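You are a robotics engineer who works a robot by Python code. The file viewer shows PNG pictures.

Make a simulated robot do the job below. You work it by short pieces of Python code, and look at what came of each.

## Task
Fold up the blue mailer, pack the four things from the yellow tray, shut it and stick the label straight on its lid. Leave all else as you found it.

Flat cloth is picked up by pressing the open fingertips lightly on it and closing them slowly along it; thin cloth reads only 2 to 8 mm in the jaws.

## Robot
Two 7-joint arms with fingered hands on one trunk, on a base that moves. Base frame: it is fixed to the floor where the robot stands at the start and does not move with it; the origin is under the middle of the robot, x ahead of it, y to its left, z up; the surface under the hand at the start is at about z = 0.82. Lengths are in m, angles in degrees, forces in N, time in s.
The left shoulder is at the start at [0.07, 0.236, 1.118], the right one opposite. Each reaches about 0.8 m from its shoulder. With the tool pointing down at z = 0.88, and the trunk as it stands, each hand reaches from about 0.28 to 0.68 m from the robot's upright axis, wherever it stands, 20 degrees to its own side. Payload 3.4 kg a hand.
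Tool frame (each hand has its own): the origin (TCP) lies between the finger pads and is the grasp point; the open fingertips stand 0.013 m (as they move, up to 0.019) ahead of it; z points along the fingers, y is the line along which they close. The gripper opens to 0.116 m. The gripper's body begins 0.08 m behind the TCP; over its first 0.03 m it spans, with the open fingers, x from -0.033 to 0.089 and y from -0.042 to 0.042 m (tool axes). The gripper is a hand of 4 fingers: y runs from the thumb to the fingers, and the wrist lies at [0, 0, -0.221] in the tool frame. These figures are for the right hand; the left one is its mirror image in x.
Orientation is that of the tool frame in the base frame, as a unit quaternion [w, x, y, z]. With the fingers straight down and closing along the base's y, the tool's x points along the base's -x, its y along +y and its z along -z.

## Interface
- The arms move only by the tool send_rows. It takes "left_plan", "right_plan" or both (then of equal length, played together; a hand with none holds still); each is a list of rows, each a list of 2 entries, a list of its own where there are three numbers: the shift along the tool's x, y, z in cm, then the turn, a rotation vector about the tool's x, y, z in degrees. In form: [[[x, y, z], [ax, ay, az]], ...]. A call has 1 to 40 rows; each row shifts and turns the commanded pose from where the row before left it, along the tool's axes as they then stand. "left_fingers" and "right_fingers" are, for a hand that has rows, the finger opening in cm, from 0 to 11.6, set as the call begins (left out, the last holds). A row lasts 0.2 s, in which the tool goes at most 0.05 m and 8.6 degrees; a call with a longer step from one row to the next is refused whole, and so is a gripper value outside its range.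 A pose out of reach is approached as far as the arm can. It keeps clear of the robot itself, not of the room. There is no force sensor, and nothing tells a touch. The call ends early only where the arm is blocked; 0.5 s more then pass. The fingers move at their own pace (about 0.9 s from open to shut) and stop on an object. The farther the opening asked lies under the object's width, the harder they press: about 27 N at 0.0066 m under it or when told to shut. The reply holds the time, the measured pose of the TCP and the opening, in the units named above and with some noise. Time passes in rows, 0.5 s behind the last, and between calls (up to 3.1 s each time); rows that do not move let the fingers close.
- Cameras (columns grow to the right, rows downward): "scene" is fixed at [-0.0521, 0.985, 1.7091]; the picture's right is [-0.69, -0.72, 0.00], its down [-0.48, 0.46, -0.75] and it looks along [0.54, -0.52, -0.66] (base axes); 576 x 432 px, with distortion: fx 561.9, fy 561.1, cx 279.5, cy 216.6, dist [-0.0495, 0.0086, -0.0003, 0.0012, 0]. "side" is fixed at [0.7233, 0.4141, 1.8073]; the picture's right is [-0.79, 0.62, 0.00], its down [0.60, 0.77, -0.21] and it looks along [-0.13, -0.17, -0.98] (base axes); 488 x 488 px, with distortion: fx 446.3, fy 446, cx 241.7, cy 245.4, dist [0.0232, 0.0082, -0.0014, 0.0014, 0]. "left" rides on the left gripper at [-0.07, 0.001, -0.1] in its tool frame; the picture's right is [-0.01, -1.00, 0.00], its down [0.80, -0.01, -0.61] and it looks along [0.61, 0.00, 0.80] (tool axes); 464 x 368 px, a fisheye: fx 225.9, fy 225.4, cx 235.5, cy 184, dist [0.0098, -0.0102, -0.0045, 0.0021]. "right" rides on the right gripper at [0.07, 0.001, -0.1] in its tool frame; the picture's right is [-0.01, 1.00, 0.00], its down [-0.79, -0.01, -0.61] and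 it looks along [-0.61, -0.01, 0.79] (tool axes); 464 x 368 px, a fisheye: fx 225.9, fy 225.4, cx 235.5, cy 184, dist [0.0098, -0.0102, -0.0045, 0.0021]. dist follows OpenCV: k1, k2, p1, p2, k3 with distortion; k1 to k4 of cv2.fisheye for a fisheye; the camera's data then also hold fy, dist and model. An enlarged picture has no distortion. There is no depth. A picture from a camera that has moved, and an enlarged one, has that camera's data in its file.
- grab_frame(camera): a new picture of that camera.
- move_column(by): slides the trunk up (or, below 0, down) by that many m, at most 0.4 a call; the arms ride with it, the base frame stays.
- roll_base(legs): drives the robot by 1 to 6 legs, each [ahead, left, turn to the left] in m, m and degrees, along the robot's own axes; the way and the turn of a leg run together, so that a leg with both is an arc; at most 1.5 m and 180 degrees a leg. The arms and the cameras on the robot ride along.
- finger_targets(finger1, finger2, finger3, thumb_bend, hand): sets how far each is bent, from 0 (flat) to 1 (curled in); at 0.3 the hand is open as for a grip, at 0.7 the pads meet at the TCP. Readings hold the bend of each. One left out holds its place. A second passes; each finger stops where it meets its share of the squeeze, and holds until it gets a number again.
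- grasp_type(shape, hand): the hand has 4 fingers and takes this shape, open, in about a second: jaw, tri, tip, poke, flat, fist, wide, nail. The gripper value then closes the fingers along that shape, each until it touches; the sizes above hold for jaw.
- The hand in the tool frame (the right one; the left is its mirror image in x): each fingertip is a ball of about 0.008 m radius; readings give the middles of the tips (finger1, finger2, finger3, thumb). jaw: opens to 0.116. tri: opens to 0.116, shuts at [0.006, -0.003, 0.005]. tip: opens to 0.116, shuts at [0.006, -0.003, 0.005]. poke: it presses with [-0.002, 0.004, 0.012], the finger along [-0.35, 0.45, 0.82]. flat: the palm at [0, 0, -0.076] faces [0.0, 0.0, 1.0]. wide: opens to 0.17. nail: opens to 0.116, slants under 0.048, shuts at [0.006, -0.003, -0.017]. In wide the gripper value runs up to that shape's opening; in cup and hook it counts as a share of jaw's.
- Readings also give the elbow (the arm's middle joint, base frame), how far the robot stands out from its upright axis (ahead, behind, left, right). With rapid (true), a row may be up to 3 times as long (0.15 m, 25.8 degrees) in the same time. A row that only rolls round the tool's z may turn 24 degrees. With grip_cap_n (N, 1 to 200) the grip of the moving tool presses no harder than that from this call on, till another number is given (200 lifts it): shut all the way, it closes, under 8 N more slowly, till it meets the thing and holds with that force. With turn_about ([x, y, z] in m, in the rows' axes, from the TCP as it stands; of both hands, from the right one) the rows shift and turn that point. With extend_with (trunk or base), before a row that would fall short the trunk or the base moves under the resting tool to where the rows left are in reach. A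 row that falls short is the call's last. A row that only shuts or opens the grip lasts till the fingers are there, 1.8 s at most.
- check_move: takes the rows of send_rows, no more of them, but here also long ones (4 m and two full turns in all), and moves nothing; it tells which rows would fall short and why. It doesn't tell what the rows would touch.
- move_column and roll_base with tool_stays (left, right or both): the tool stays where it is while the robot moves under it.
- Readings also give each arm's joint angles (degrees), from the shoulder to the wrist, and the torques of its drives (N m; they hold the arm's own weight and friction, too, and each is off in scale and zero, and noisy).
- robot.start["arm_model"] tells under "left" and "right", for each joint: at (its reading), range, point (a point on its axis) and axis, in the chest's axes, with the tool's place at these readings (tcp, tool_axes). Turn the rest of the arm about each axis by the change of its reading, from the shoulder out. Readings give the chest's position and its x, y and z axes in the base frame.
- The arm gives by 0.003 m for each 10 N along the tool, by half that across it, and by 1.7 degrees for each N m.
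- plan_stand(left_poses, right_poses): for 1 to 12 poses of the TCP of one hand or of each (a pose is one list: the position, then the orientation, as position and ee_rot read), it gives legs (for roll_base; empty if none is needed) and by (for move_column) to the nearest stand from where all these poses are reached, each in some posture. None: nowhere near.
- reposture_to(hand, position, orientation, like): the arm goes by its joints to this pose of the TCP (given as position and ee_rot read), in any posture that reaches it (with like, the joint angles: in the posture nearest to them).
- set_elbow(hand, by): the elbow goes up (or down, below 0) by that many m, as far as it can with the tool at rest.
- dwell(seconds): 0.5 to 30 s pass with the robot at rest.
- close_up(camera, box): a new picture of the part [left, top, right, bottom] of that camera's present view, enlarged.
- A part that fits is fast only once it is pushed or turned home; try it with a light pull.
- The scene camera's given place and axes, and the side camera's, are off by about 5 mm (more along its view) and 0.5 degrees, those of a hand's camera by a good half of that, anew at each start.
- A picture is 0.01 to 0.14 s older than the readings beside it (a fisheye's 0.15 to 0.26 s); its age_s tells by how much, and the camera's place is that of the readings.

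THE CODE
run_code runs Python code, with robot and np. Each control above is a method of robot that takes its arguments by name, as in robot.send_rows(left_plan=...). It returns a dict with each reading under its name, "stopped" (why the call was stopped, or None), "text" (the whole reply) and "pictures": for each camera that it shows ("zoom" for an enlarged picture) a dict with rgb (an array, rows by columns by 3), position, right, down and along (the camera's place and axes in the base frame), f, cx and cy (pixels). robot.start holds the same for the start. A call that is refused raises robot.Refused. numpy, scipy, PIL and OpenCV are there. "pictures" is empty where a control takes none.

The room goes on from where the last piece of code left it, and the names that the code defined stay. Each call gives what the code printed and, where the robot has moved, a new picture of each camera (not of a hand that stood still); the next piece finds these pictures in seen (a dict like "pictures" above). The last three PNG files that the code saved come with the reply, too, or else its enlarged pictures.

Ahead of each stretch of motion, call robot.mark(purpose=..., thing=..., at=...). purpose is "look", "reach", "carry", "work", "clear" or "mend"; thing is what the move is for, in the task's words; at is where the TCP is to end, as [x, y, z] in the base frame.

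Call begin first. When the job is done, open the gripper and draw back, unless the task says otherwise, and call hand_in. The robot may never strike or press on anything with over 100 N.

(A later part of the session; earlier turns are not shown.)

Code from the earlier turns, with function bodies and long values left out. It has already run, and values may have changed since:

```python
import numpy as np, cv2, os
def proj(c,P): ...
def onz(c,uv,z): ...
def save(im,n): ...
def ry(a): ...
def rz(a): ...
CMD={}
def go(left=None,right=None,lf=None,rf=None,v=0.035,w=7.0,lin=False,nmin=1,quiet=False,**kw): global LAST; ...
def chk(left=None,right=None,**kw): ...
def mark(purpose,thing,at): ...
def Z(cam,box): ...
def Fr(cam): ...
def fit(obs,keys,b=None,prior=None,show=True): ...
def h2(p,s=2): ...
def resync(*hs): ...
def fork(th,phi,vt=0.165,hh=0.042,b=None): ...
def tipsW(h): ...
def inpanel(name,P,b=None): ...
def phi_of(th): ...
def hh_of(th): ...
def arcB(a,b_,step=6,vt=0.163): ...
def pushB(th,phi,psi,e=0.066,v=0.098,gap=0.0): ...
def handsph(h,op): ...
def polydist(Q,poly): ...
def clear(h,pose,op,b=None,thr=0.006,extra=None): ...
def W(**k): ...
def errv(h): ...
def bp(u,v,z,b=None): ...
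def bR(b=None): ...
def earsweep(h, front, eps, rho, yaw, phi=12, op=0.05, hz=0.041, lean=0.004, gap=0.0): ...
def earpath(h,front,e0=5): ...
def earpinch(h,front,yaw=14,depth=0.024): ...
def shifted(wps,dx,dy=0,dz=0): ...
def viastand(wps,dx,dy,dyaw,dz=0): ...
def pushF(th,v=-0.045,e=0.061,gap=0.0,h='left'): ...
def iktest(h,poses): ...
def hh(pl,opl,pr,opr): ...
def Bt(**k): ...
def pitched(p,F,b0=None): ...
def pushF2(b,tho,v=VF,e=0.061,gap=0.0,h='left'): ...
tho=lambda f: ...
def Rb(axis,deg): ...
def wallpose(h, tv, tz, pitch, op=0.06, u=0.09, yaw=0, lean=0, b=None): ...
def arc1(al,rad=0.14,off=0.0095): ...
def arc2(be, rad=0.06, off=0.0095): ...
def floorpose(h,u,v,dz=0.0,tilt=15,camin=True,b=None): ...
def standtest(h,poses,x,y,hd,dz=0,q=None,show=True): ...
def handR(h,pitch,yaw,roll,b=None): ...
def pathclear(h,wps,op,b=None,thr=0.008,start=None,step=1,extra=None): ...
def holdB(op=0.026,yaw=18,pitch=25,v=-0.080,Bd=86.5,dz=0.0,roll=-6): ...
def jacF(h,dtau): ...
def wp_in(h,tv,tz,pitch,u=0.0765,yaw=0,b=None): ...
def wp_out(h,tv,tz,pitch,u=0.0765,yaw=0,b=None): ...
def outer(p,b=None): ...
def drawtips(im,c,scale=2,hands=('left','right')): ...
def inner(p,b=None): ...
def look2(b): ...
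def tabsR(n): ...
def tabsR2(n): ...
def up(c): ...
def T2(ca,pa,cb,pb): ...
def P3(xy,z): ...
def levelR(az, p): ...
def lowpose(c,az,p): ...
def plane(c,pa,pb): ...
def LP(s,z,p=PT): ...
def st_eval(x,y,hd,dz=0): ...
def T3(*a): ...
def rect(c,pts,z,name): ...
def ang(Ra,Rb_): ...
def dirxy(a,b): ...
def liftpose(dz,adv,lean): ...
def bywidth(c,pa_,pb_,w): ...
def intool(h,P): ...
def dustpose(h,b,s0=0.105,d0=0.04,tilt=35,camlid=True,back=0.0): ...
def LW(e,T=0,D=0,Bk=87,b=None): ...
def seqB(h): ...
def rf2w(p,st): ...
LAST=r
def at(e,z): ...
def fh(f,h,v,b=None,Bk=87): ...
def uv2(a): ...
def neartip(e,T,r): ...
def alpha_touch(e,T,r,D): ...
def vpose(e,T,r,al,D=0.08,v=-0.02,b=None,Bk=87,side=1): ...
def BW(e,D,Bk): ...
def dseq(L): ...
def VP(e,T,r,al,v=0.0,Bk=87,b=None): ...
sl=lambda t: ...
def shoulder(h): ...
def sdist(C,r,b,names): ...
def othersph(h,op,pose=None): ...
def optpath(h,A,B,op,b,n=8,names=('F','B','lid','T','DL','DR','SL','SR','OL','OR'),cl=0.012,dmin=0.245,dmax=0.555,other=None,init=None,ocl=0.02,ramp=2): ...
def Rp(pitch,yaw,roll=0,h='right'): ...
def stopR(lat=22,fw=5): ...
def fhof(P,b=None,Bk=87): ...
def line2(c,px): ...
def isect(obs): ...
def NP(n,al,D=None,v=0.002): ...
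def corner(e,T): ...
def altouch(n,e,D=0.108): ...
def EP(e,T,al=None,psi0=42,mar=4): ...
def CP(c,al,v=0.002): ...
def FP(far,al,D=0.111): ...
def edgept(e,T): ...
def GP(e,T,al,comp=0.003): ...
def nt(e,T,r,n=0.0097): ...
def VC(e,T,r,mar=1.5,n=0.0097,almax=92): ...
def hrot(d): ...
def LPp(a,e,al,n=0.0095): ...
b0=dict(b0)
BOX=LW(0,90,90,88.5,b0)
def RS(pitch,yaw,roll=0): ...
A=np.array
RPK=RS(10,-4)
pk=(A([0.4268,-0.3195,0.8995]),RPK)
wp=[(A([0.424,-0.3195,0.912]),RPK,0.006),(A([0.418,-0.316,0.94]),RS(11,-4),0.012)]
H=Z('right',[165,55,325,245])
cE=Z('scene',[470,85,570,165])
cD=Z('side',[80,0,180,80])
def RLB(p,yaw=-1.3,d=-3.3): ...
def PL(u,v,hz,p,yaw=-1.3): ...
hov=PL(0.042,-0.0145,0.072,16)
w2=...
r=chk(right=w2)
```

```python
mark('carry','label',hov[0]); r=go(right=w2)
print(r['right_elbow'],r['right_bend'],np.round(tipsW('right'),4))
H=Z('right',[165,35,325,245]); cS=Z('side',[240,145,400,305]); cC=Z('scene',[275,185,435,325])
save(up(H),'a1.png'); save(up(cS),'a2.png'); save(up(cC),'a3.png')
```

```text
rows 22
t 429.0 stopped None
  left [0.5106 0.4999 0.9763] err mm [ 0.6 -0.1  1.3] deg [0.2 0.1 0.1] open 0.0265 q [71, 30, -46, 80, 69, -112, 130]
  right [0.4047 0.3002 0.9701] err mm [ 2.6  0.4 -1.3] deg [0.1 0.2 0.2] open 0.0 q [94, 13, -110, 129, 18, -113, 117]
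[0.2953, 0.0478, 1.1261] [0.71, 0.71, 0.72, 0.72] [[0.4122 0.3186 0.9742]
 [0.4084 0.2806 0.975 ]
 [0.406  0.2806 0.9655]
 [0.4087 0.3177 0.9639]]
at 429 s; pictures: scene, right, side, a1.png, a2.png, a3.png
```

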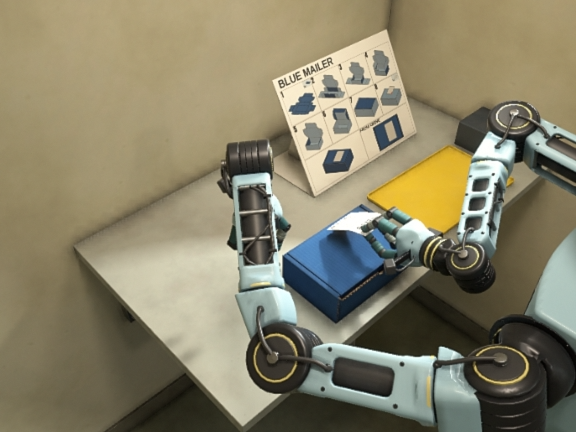

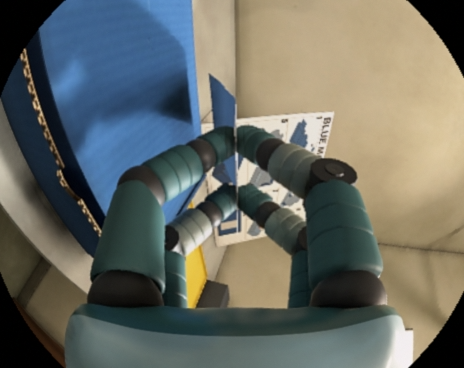

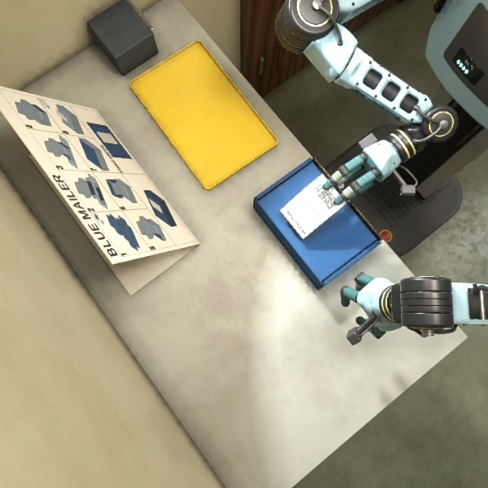

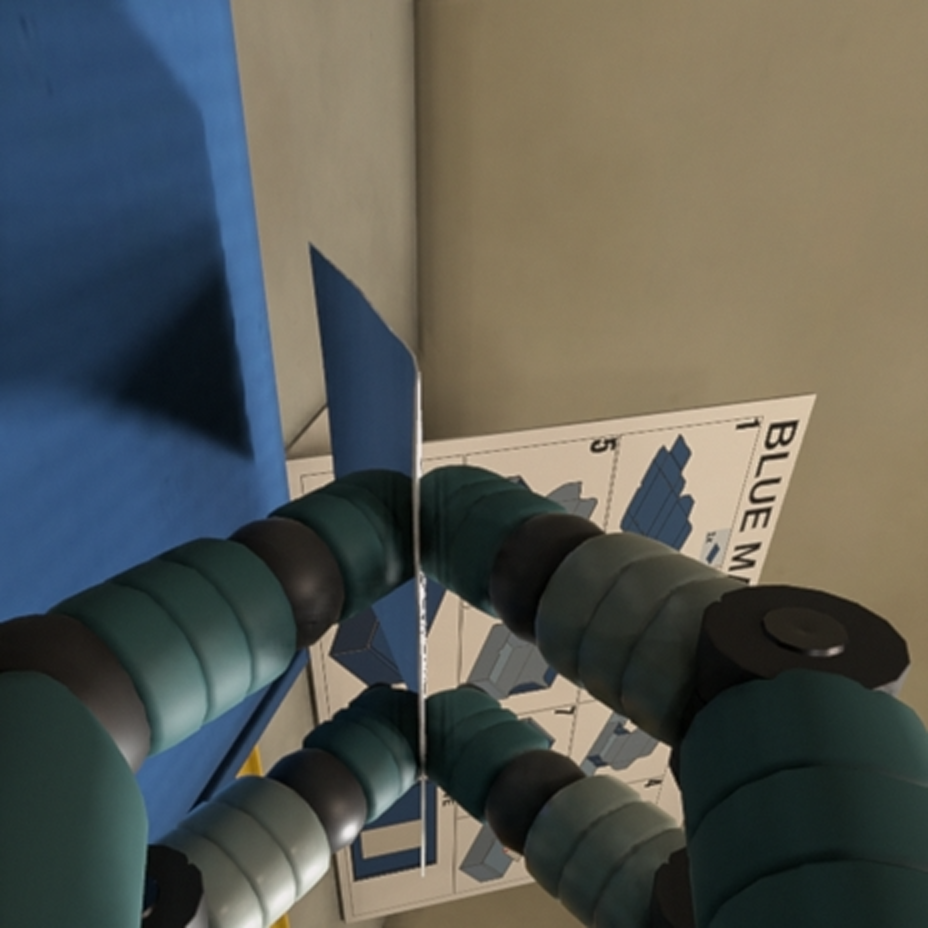

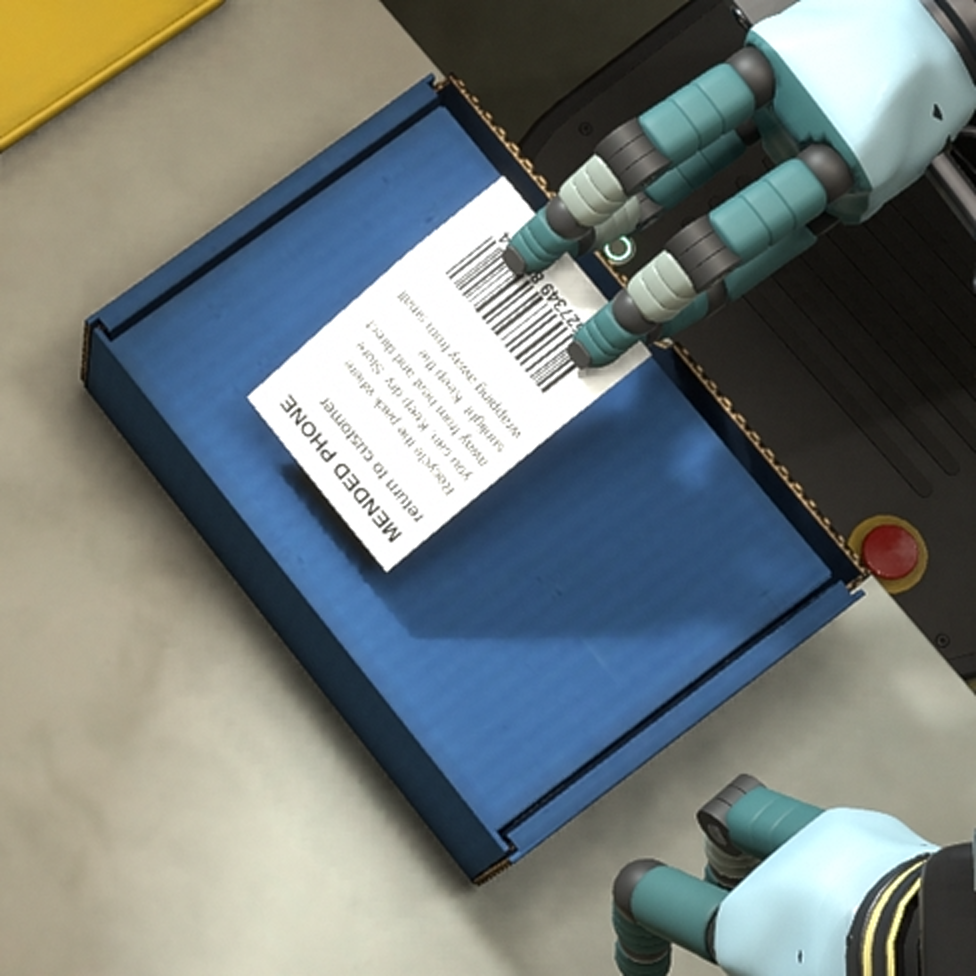

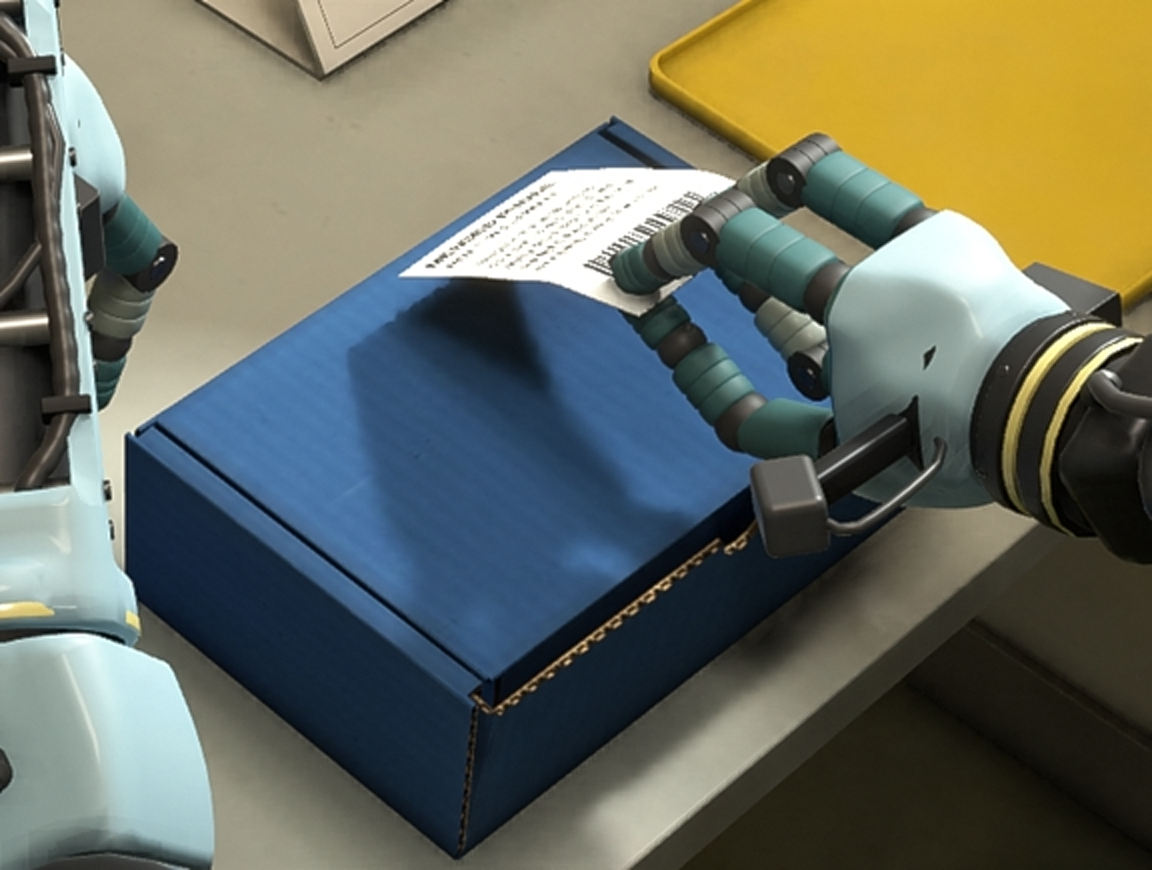

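```python
FLc,e1=T3((cS,(387,572)),(cC,(399,276))); FRc,e2=T3((cS,(247,398)),(cC,(555,170))); NLc,e3=T3((cS,(651,354)),(cC,(639,316)))
for n,p,e in(('far left',FLc,e1),('far right',FRc,e2),('near left',NLc,e3)): print(n,p,e,np.round(inpanel('base',p,b0),4))
NRc=onz(cS,h2((504,176)),NLc[2]); print('near right',np.round(inpanel('base',NRc,b0),4))
d=FLc-FRc; print('far edge dir',np.degrees(np.arctan2(d[1],d[0]))-90, np.linalg.norm(d))
d=FLc-NLc; print('left edge dir',np.degrees(np.arctan2(d[1],d[0])))
print('tips',np.round(inpanel('base',tipsW('right').mean(0),b0),4))
print('hand cam: far left pred',(proj(H,FLc)+.5)*2-.5)
print('lid BR',T3((cS,(111,337)),(cC,(600,133))))
# card, from above
Hm=cv2.getPerspectiveTransform(np.float32([[605,345],[851,156],[824,303],[589,482]]),np.float32([[0,0],[0.2364,0],[0.2364,0.153],[0,0.153]]))
print(cv2.perspectiveTransform(np.float32([[[707,283],[784,224],[767,329],[693,386]]]),Hm))
```

```text
far left [0.4965 0.3291 0.9188] [0.0002 0.0002] [0.1309 0.0172 0.0973]
far right [0.4952 0.2527 0.9204] [0.0007 0.0007] [ 0.1314 -0.0592  0.0989]
near left [0.397  0.3314 0.9707] [0.0003 0.0003] [0.0314 0.0172 0.1492]
near right [ 0.031  -0.0587  0.1492]
far edge dir -0.9748341100648759 0.07642780907496959
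left edge dir -1.3241892363488927
tips [ 0.0439 -0.0145  0.1482]
hand cam: far left pred [300.0932 255.5364]
lid BR (array([0.5135, 0.2026, 0.8968]), array([0.0005, 0.0005]))
[[[0.1014 0.0192]
  [0.1756 0.0193]
  [0.1763 0.131 ]
  [0.1026 0.1317]]]
at 429 s; pictures: none, as the robot has not moved
```

```python
wp=[PL(0.0445,-0.0142,0.050,16,-1.45)+(0.009,),PL(0.0378,-0.0142,0.037,19,-1.45)+(0.006,),PL(0.035,-0.0142,0.025,23,-1.45)+(0.005,)]
pathclear('right',wp,0.0,BOX,thr=0.012)
print(clear('right',wp[-1][:2],0.008,BOX,0.012))
r=chk(right=wp)
if 'every row is in reach' in r['text']:
    mark('carry','label',wp[-1][0]); r=go(right=wp)
    print(r['right_elbow'],np.round(inpanel('base',tipsW('right'),b0),4))
    H=Z('right',[125,35,325,245]); cS=Z('side',[240,145,400,305]); cC=Z('scene',[275,185,435,325])
    save(up(H),'a1.png'); save(up(cS),'a2.png'); save(up(cC),'a3.png')
```

```text
right 6 [ 0.031 -0.014  0.108] ['F/thmid 9', 'lid/thmid 10', 'T/thmid 10']
right 7 [ 0.03  -0.014  0.103] ['F/thmid 6', 'lid/thmid 7', 'T/thmid 7']
['F/thmid 4', 'lid/thmid 4', 'T/thmid 5']
8 every row is in reach
right fingertips at the last pose, as now bent (base frame): [[0.404, 0.319, 0.927], [0.401, 0.282, 0.929], [0.397, 0.282, 0.92], [0.399, 0.319, 0.918]]
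rows 8
t 431.1 stopped None
  left [0.5106 0.4999 0.9764] err mm [ 0.6 -0.1  1.4] deg [0.2 0.1 0.1] open 0.0265 q [72, 30, -46, 80, 69, -112, 130]
  right [0.3974 0.2994 0.9242] err mm [ 2.1 -0.9 -0.8] deg [-0.1 -0.1 -0.1] open 0.0 q [90, 13, -111, 127, 20, -110, 118]
[0.2927, 0.0513, 1.106] [[ 0.0401  0.0037  0.1059]
 [ 0.037  -0.0343  0.1072]
 [ 0.0336 -0.0344  0.098 ]
 [ 0.0355  0.0027  0.096 ]]
at 431 s; pictures: scene, right, side, a1.png, a2.png, a3.png
```

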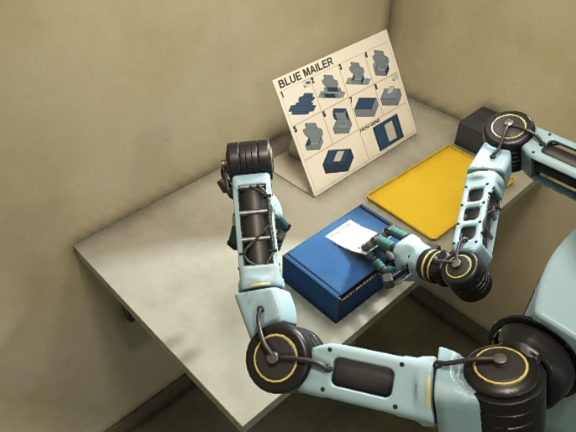

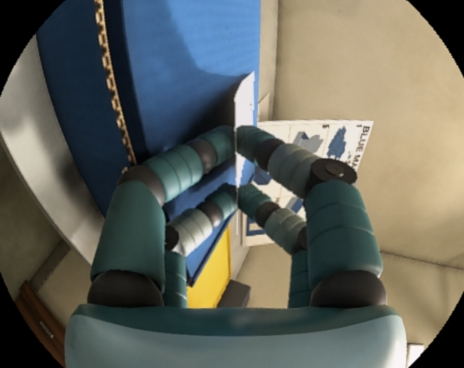

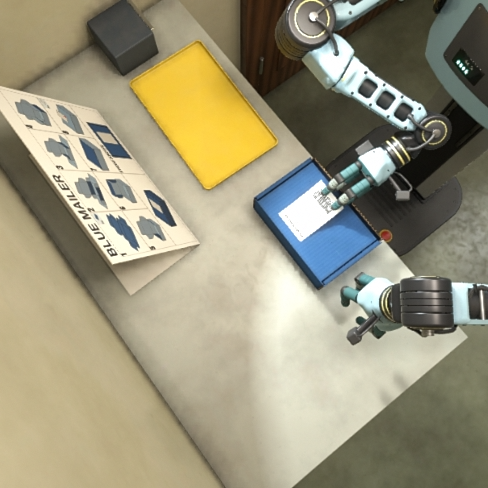

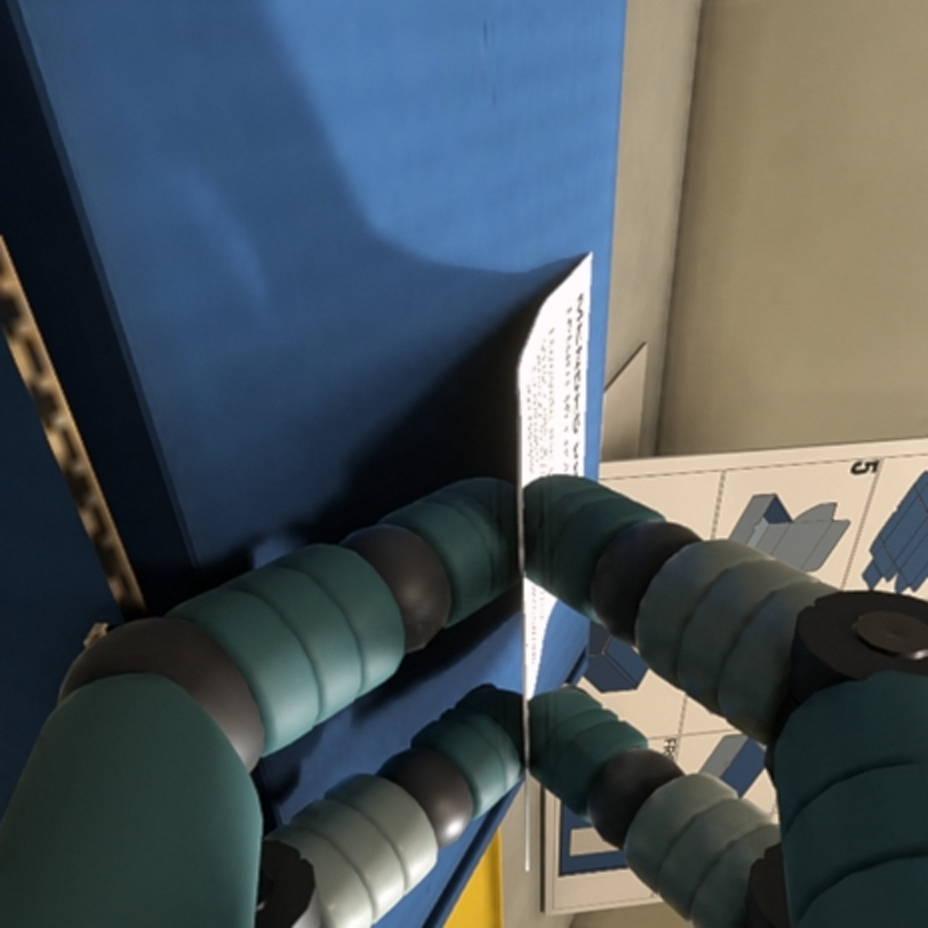

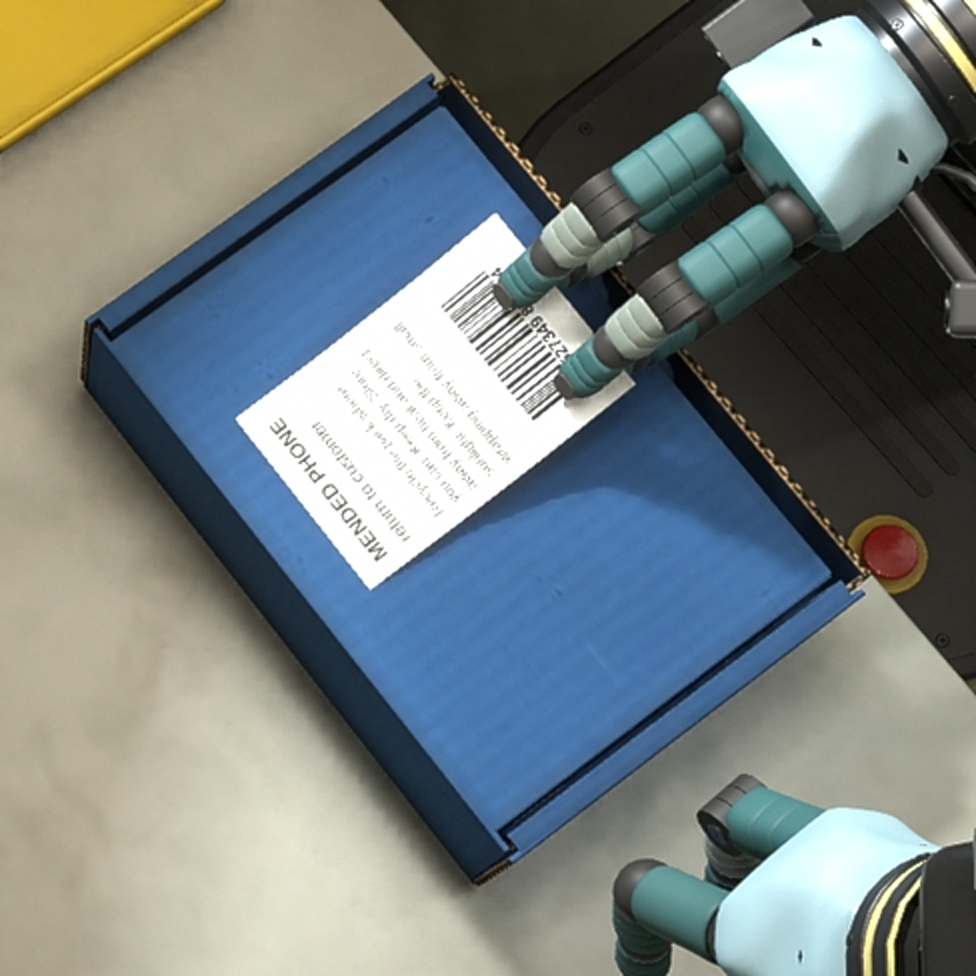

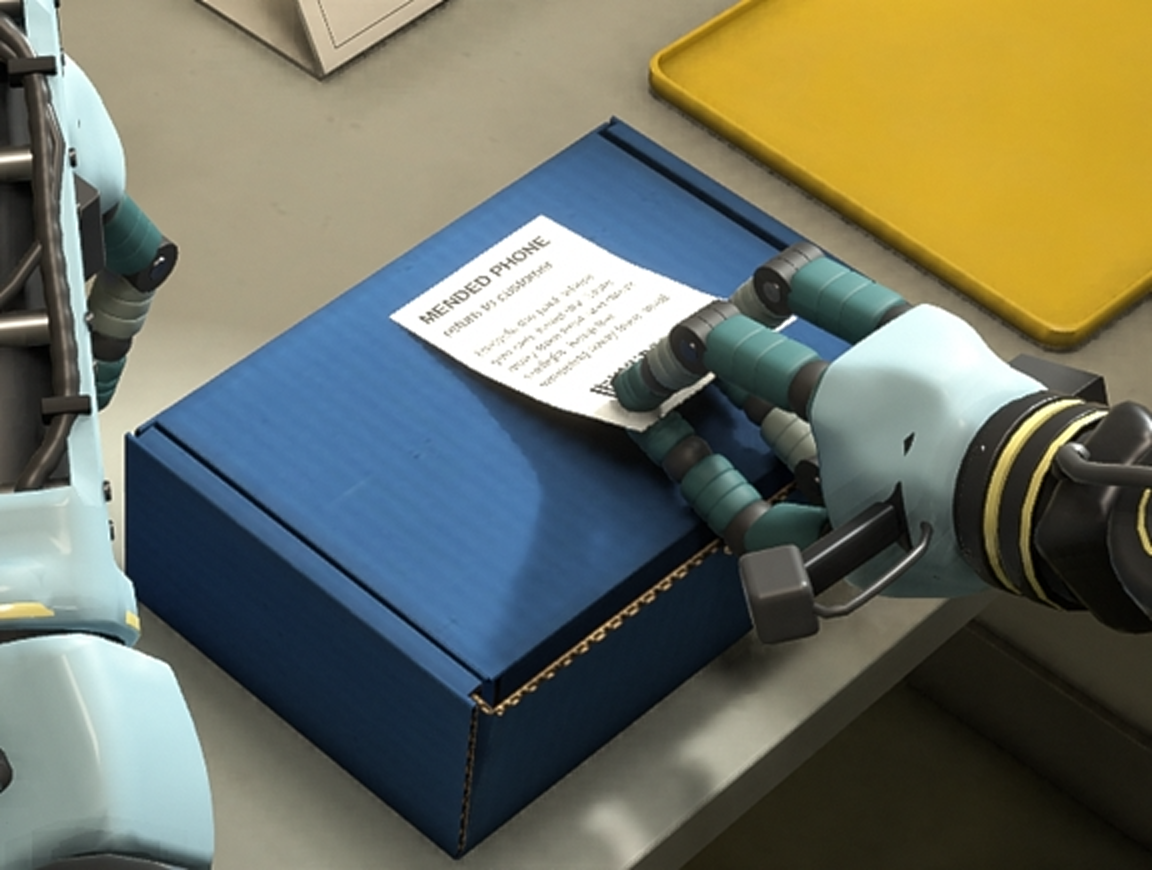

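```python
FLc,e1=T3((cS,(371,590)),(cC,(389,317))); FRc,e2=T3((cS,(235,419)),(cC,(542,215))); NLc,e3=T3((cS,(635,384)),(cC,(642,432)))
for n,p,e in(('far left',FLc,e1),('far right',FRc,e2),('near left',NLc,e3)): print(n,p,e,np.round(inpanel('base',p,b0),4))
a,b_=onz(cS,h2((371,590)),0.897),onz(cS,h2((235,419)),0.897); d=a-b_; print('far edge dir',np.degrees(np.arctan2(d[1],d[0]))-90, np.linalg.norm(d))
d=FLc-NLc; print('left edge dir',np.degrees(np.arctan2(d[1],d[0])))
h2p,_=T3((cS,(464,521)),(cC,(467,367))); print('hinge2',np.round(inpanel('base',h2p,b0),4))
RL8=stopR(0,8); print(np.round(RL8,3), np.round(CMD['left'][1],3))
def LP(u,v,zt,R):
    # the nearer pair of tips has its middle at (u,v), their undersides at zt
    c=bp(u,v,0,b0); c[2]=zt+0.008
    return c-R@A([0.019,0,0.005]),R
tg=LP(0.118,-0.0215,0.897,RL8); print(np.round(inpanel('base',tg[0]+A(LAST['left_fingertips'])@tg[1].T,b0),4))
wl=[(LP(0.122,0.06,0.95,RL8)[0],stopR(2,7)),LP(0.118,-0.018,0.92,RL8)+(0.025,),LP(0.118,-0.0215,0.905,RL8)+(0.009,),LP(0.118,-0.0215,0.896,RL8)+(0.005,)]
pathclear('left',wl,0.026,BOX,thr=0.006)
r=chk(left=wl); iktest('left',[w[:2] for w in wl])
```

```text
far left [0.4996 0.3287 0.8976] [0. 0.] [0.1341 0.0168 0.0761]
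far right [0.498  0.2525 0.8979] [0. 0.] [ 0.1342 -0.0594  0.0764]
near left [0.3902 0.3312 0.9248] [0.0001 0.0001] [0.0246 0.0169 0.1033]
far edge dir -1.2163305553298187 0.07626059236221187
left edge dir -1.3090907028377985
hinge2 [0.0955 0.0183 0.0818]
[[-0.99   0.023  0.139]
 [ 0.022  1.    -0.003]
 [-0.139  0.    -0.99 ]] [[-0.997 -0.016  0.071]
 [-0.026  0.99  -0.138]
 [-0.068 -0.139 -0.988]]
[[ 0.1554  0.      0.0894]
 [ 0.1183  0.0001  0.0831]
 [ 0.1181 -0.0427  0.0831]
 [ 0.156  -0.0439  0.0884]]
left 9 [ 0.136 -0.022  0.094] ['lid/f2tip 3']
left 10 [ 0.136 -0.022  0.09 ] ['B/thtip 4', 'lid/f2tip -1']
11 every row is in reach
left fingertips at the last pose, as now bent (base frame): [[0.52, 0.31, 0.911], [0.483, 0.311, 0.904], [0.482, 0.269, 0.904], [0.52, 0.267, 0.91]]
[0.507 0.372 0.966] [ 97.  19. -87.  74.  90. -91. 144.] 0.0 elbow [0.28 0.61 1.15] wrist [0.48 0.38 1.19]
[0.501 0.294 0.936] [ 98.   4. -94.  64.  92. -86. 148.] 0.0 elbow [0.29 0.54 1.15] wrist [0.47 0.29 1.15]
[0.501 0.29  0.921] [ 95.   3. -94.  64.  89. -85. 149.] 0.0 elbow [0.29 0.54 1.14] wrist [0.47 0.29 1.14]
[0.501 0.29  0.912] [ 94.   3. -93.  64.  88. -85. 149.] 0.0 elbow [0.29 0.54 1.13] wrist [0.47 0.29 1.13]
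at 431 s; pictures: scene, side
```

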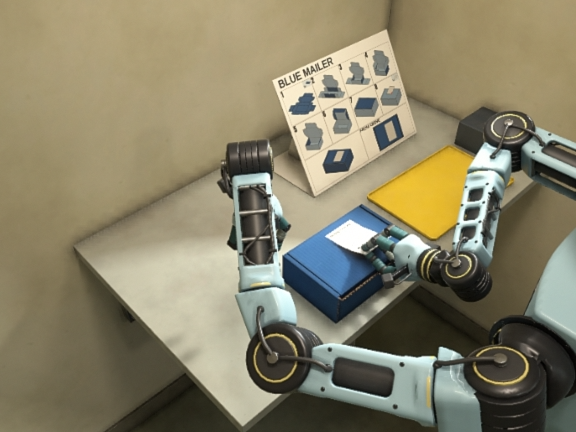

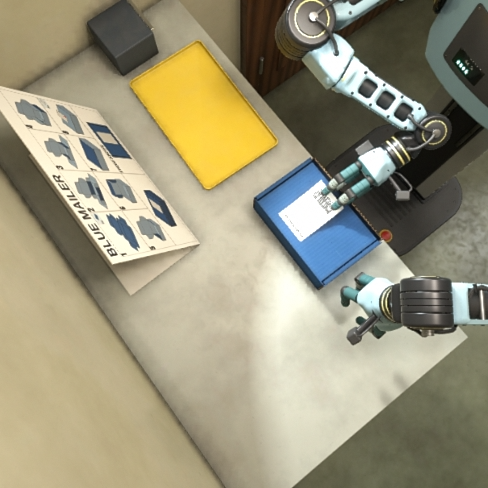

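```python
wl[-1]=LP(0.118,-0.0215,0.8935,RL8)+(0.005,)
mark('work','label',wl[-1][0]); r=go(left=wl)
print(r['left_elbow'],r['left_bend'],r['left_joint torques'],np.round(inpanel('base',tipsW('left'),b0),4))
H=Z('right',[125,35,325,245]); cS=Z('side',[240,145,400,305]); HL=Z('left',[130,90,340,290])
save(up(H),'a1.png'); save(up(cS),'a2.png'); save(up(HL),'a3.png')
```

```text
rows 12
t 434.0 stopped None
  left [0.4992 0.288  0.9142] err mm [-1.6 -2.3  5.1] deg [0.1 0.2 0. ] open 0.0273 q [79, 1, -70, 64, 64, -98, 147]
  right [0.3974 0.2995 0.9237] err mm [ 2.1 -0.8 -1.3] deg [-0.  -0.2 -0.2] open 0.0 q [90, 12, -112, 126, 19, -110, 119]
[0.29, 0.5313, 1.081] [0.61, 0.61, 0.62, 0.6] [10.08, -1.26, 1.99, 1.35, 0.16, 0.08, 0.04] [[ 0.1539 -0.0023  0.0909]
 [ 0.116  -0.0034  0.0859]
 [ 0.1166 -0.0446  0.0866]
 [ 0.1544 -0.0462  0.0899]]
at 434 s; pictures: scene, left, side, a1.png, a2.png, a3.png
```

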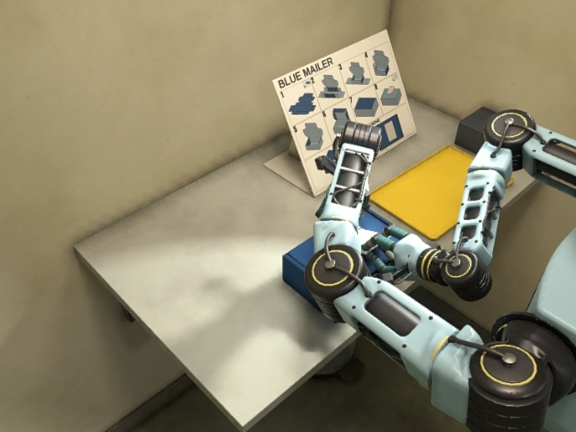

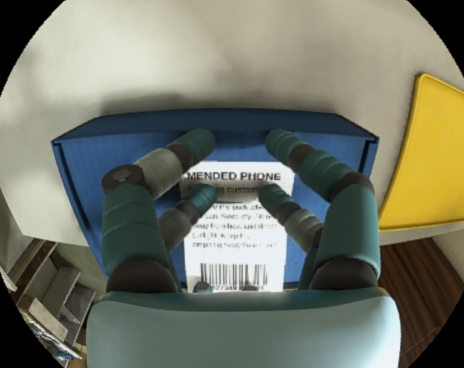

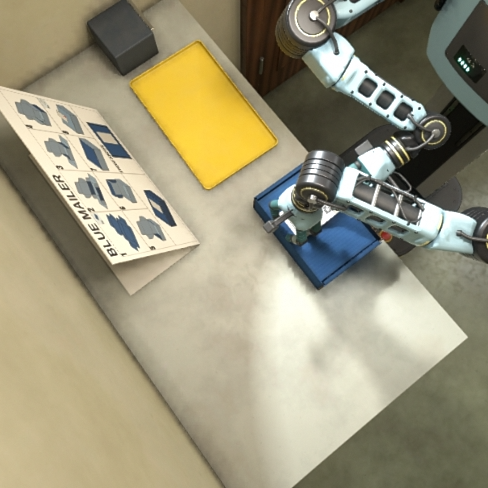

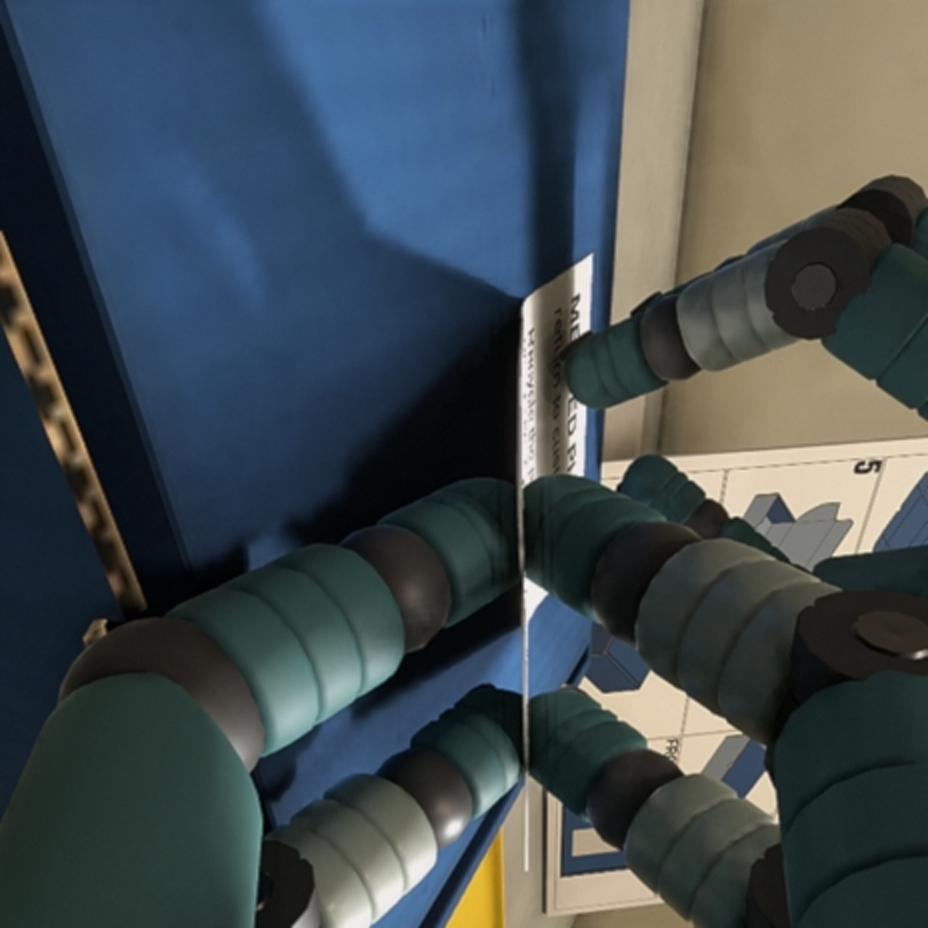

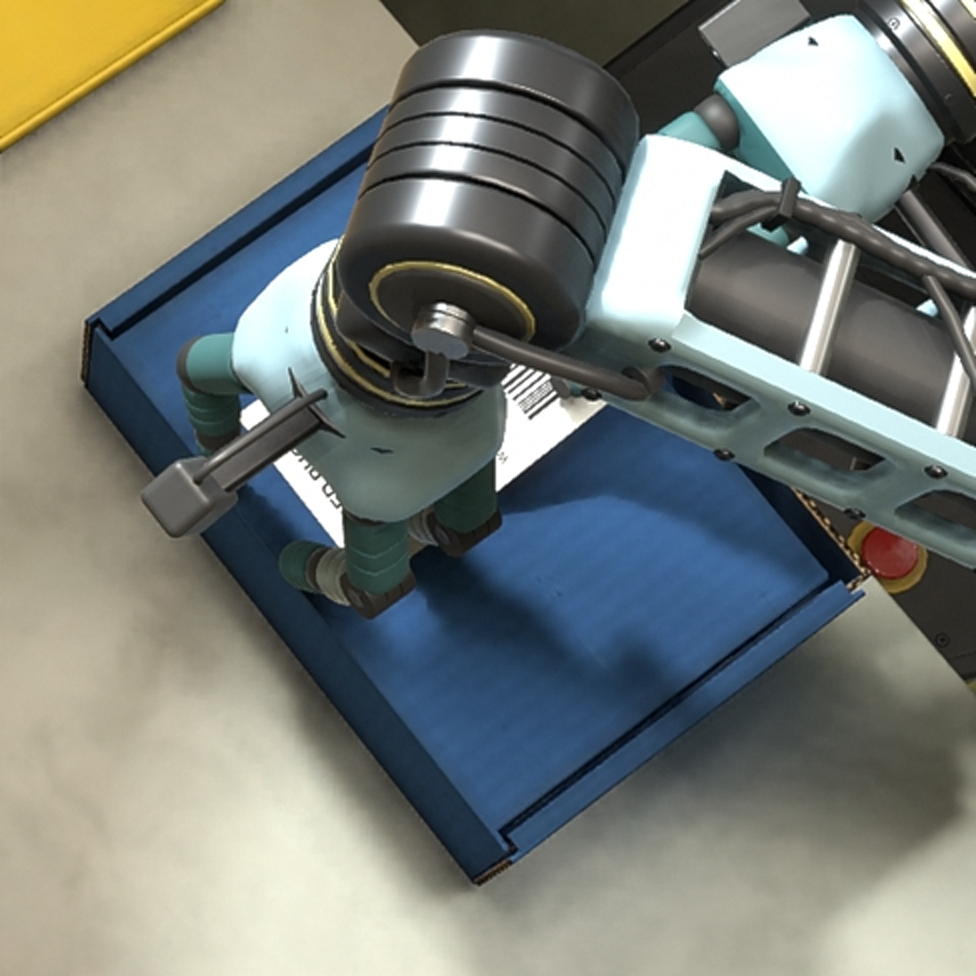

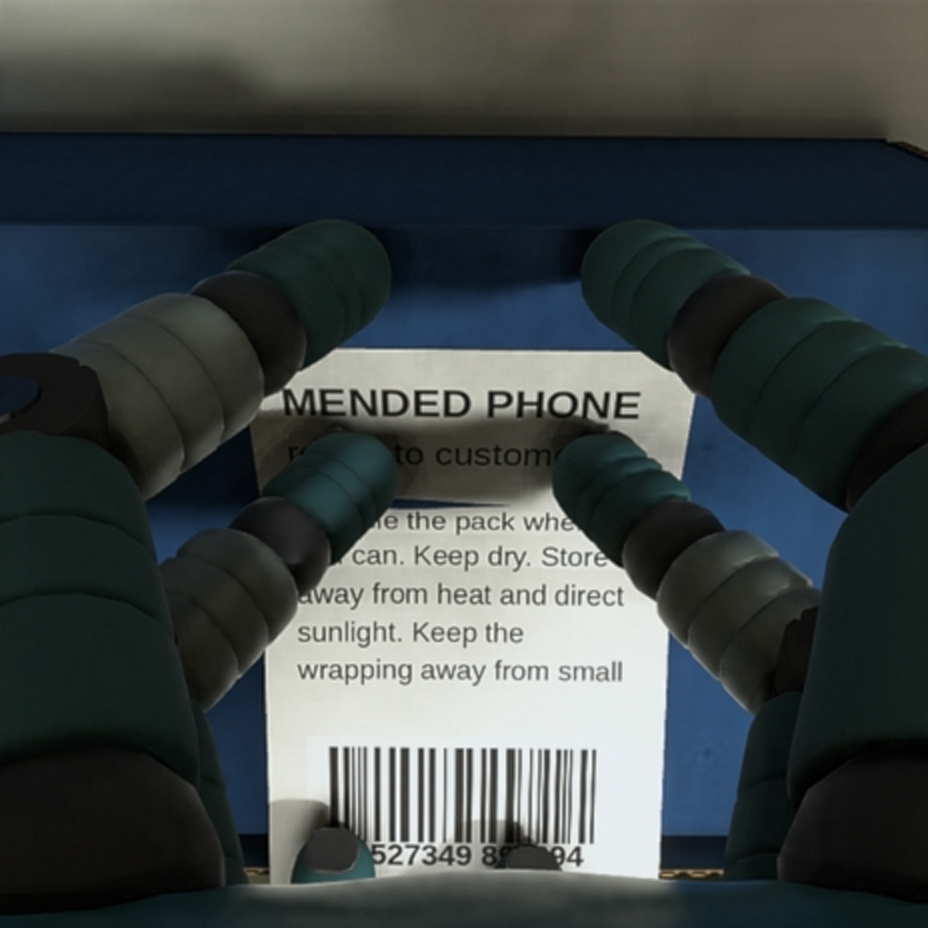

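```python
wr=[PL(0.0355,-0.0142,0.027,23,-1.45)+(0.001,),PL(0.02,-0.0142,0.028,23,-1.45)+(0.008,),PL(0.002,-0.016,0.033,25,-1.45)+(0.012,),(A([0.355,0.265,0.965]),RS(38,-3),0.025),(A([0.36,0.14,1.01]),RS(62,0))]
pathclear('right',wr,0.008,BOX,thr=0.007)
r=chk(right=wr)
if 'every row is in reach' in r['text']:
    mark('clear','label',wr[-1][0]); r=go(right=wr,rf=0.8)
    print(r['right_elbow'])
    cS=Z('side',[240,145,400,305]); HL=Z('left',[130,90,340,290]); cC=Z('scene',[275,185,435,325])
    save(up(cC),'a1.png'); save(up(cS),'a2.png'); save(up(HL),'a3.png')
```

```text
right 0 [ 0.031 -0.014  0.104] ['F/thmid 5', 'lid/thmid 5', 'T/thmid 5']
right 1 [ 0.031 -0.014  0.105] ['F/thmid 5', 'lid/thmid 6', 'T/thmid 6']
right 2 [ 0.027 -0.014  0.106] ['F/thmid 6', 'lid/thmid 6', 'T/thmid 6']
12 every row is in reach
right fingertips at the last pose, as now bent (base frame): [[0.367, 0.159, 1.007], [0.367, 0.121, 1.009], [0.359, 0.121, 1.004], [0.358, 0.158, 1.003]]
rows 12
t 437.2 stopped None
  left [0.4976 0.2876 0.9136] err mm [-3.2 -2.7  4.5] deg [-0.   0.2 -0.1] open 0.0271 q [79, 1, -70, 64, 64, -98, 146]
  right [0.3597 0.1418 1.0116] err mm [-0.3  1.8  1.6] deg [ 0.  -0.2 -0.1] open 0.0064 q [103, 62, -83, 139, 80, -91, 77]
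[0.1712, -0.147, 1.1577]
at 437 s; pictures: scene, right, side, a1.png, a2.png, a3.png
```

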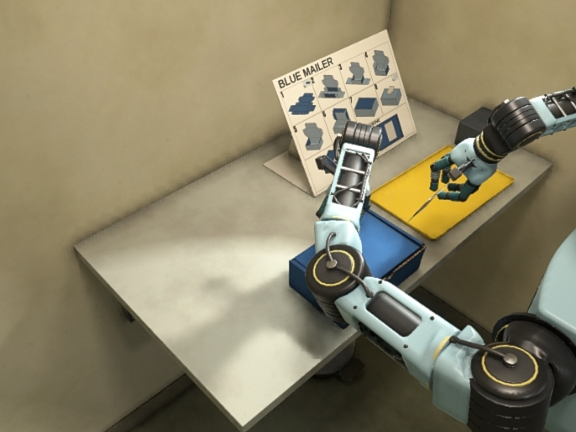

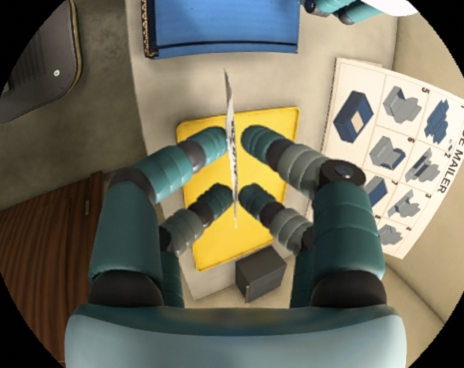

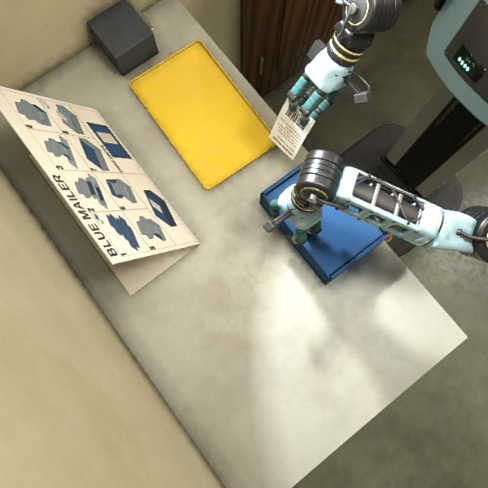

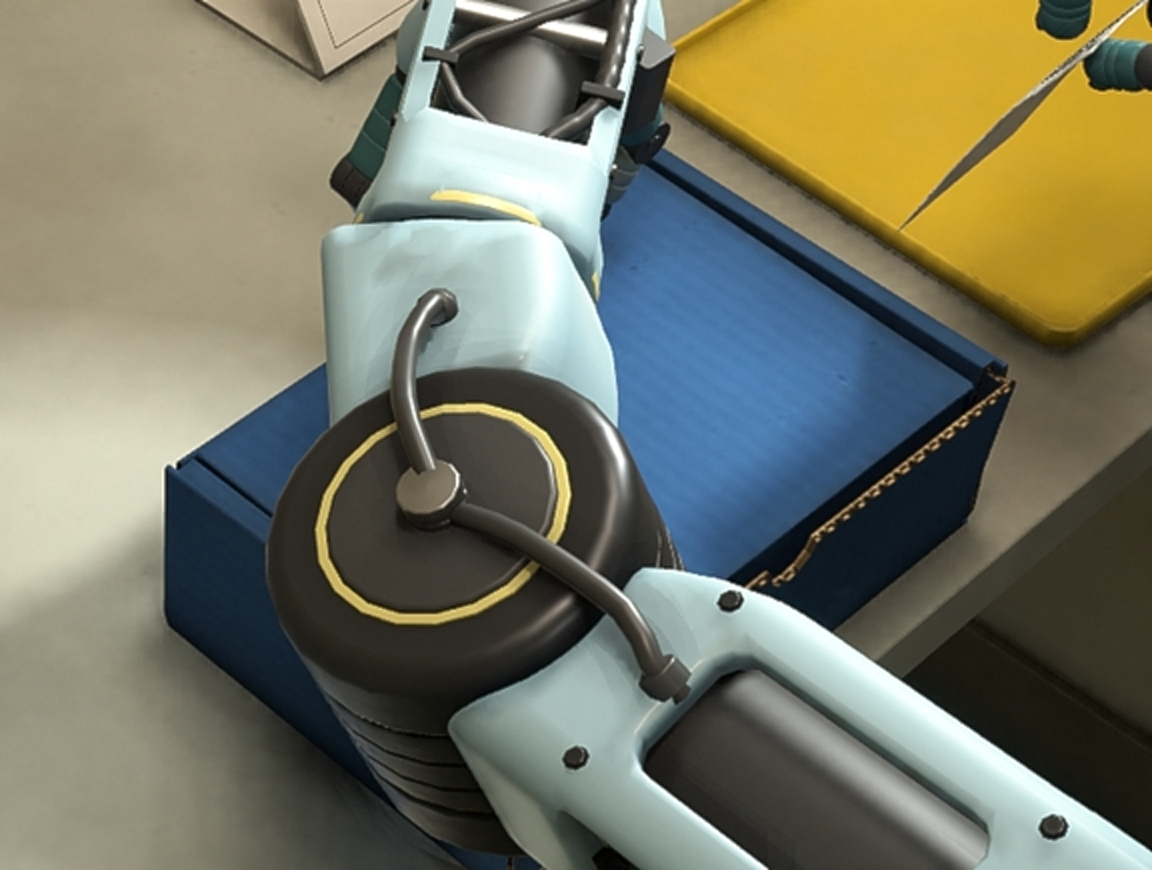

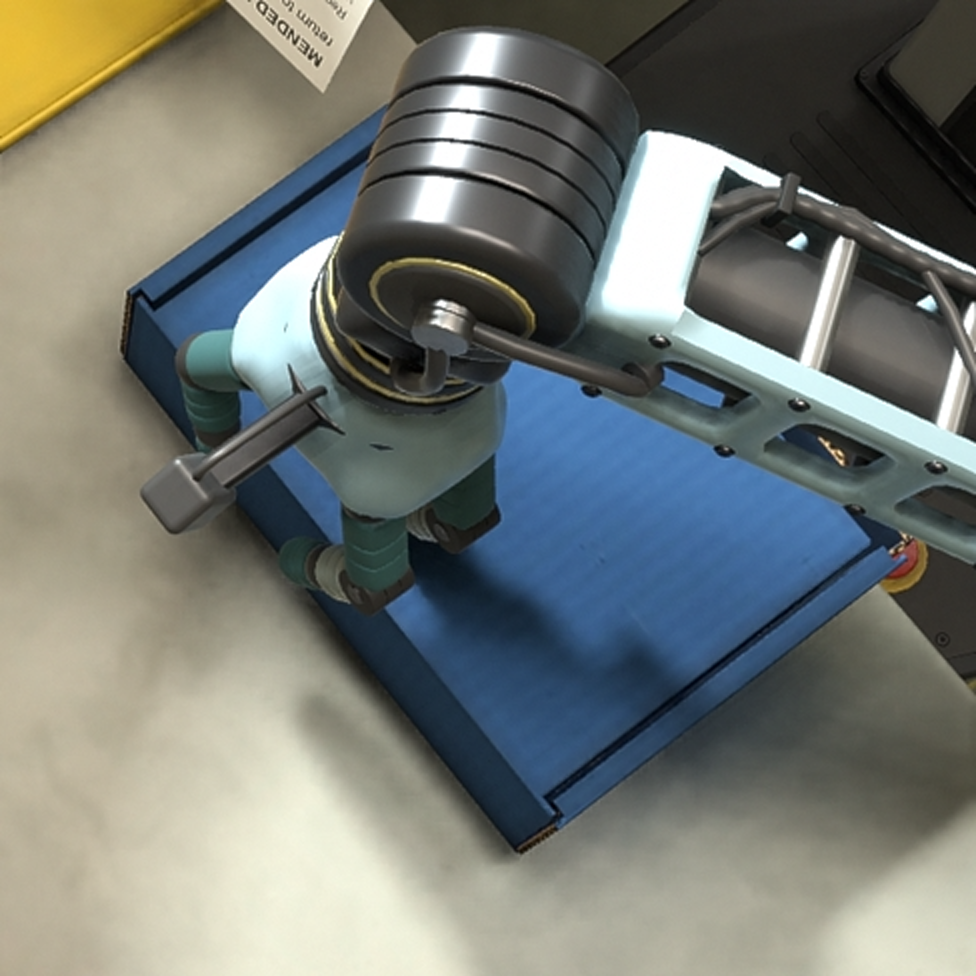

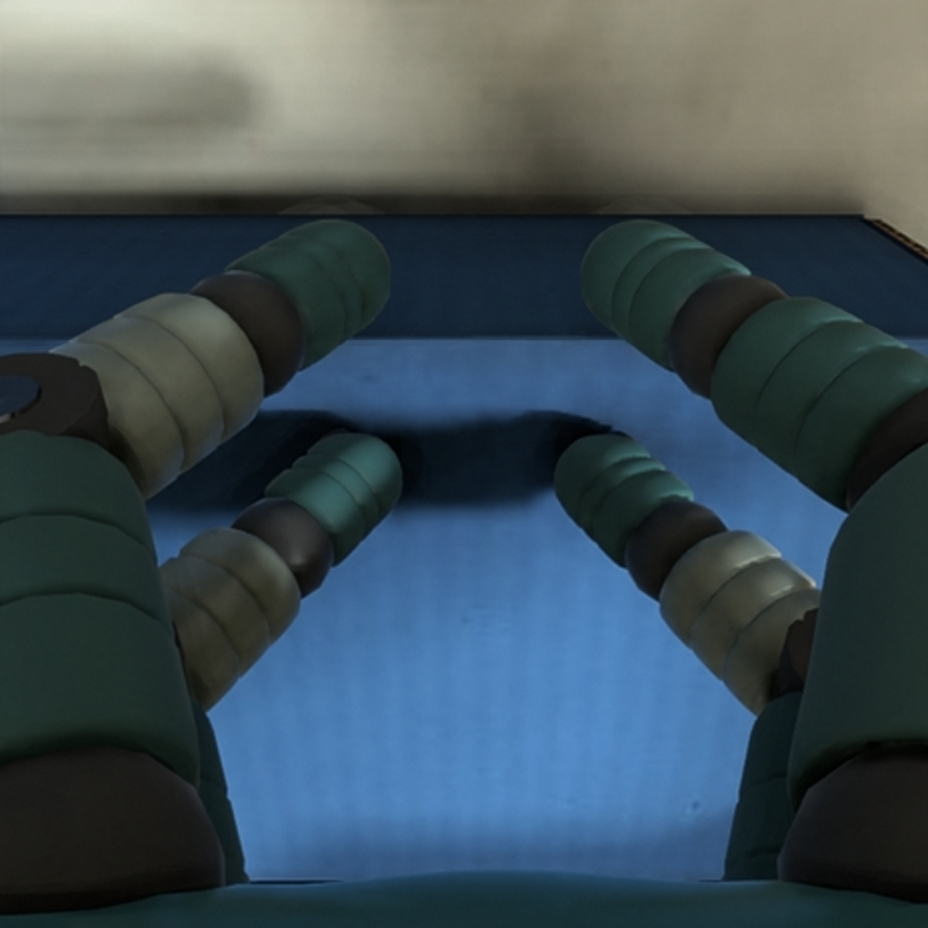

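```python
H=Z('right',[175,55,305,245]); cS2=Z('side',[255,60,365,170]); cC2=Z('scene',[395,140,505,230])
save(up(H),'a1.png'); save(up(cS2),'a2.png'); save(up(cC2),'a3.png')
print({k:v for k,v in LAST.items() if k.startswith('right')})
```

```text
{'right_position': [0.3597, 0.1418, 1.0116], 'right_ee_rot': [0.172, 0.686, 0.685, 0.172], 'right_opening': 0.0064, 'right_shape': 'wide', 'right_bend': [0.68, 0.7, 0.7, 0.68], 'right_fingertips': [[0.0194, 0.0097, 0.0056], [-0.0189, 0.0089, 0.0041], [-0.0185, -0.0094, 0.0038], [0.0184, -0.0104, 0.0036]], 'right_joint angles': [103.0, 62.0, -83.1, 139.2, 80.5, -91.2, 77.0], 'right_joint torques': [7.68, -0.53, 5.23, -2.01, -0.43, 0.07, -0.03], 'right_elbow': [0.1712, -0.147, 1.1577], "right joints allow a turn about the tool's z of": [90.0, -250.0]}
at 437 s; pictures: a1.png, a2.png, a3.png
```

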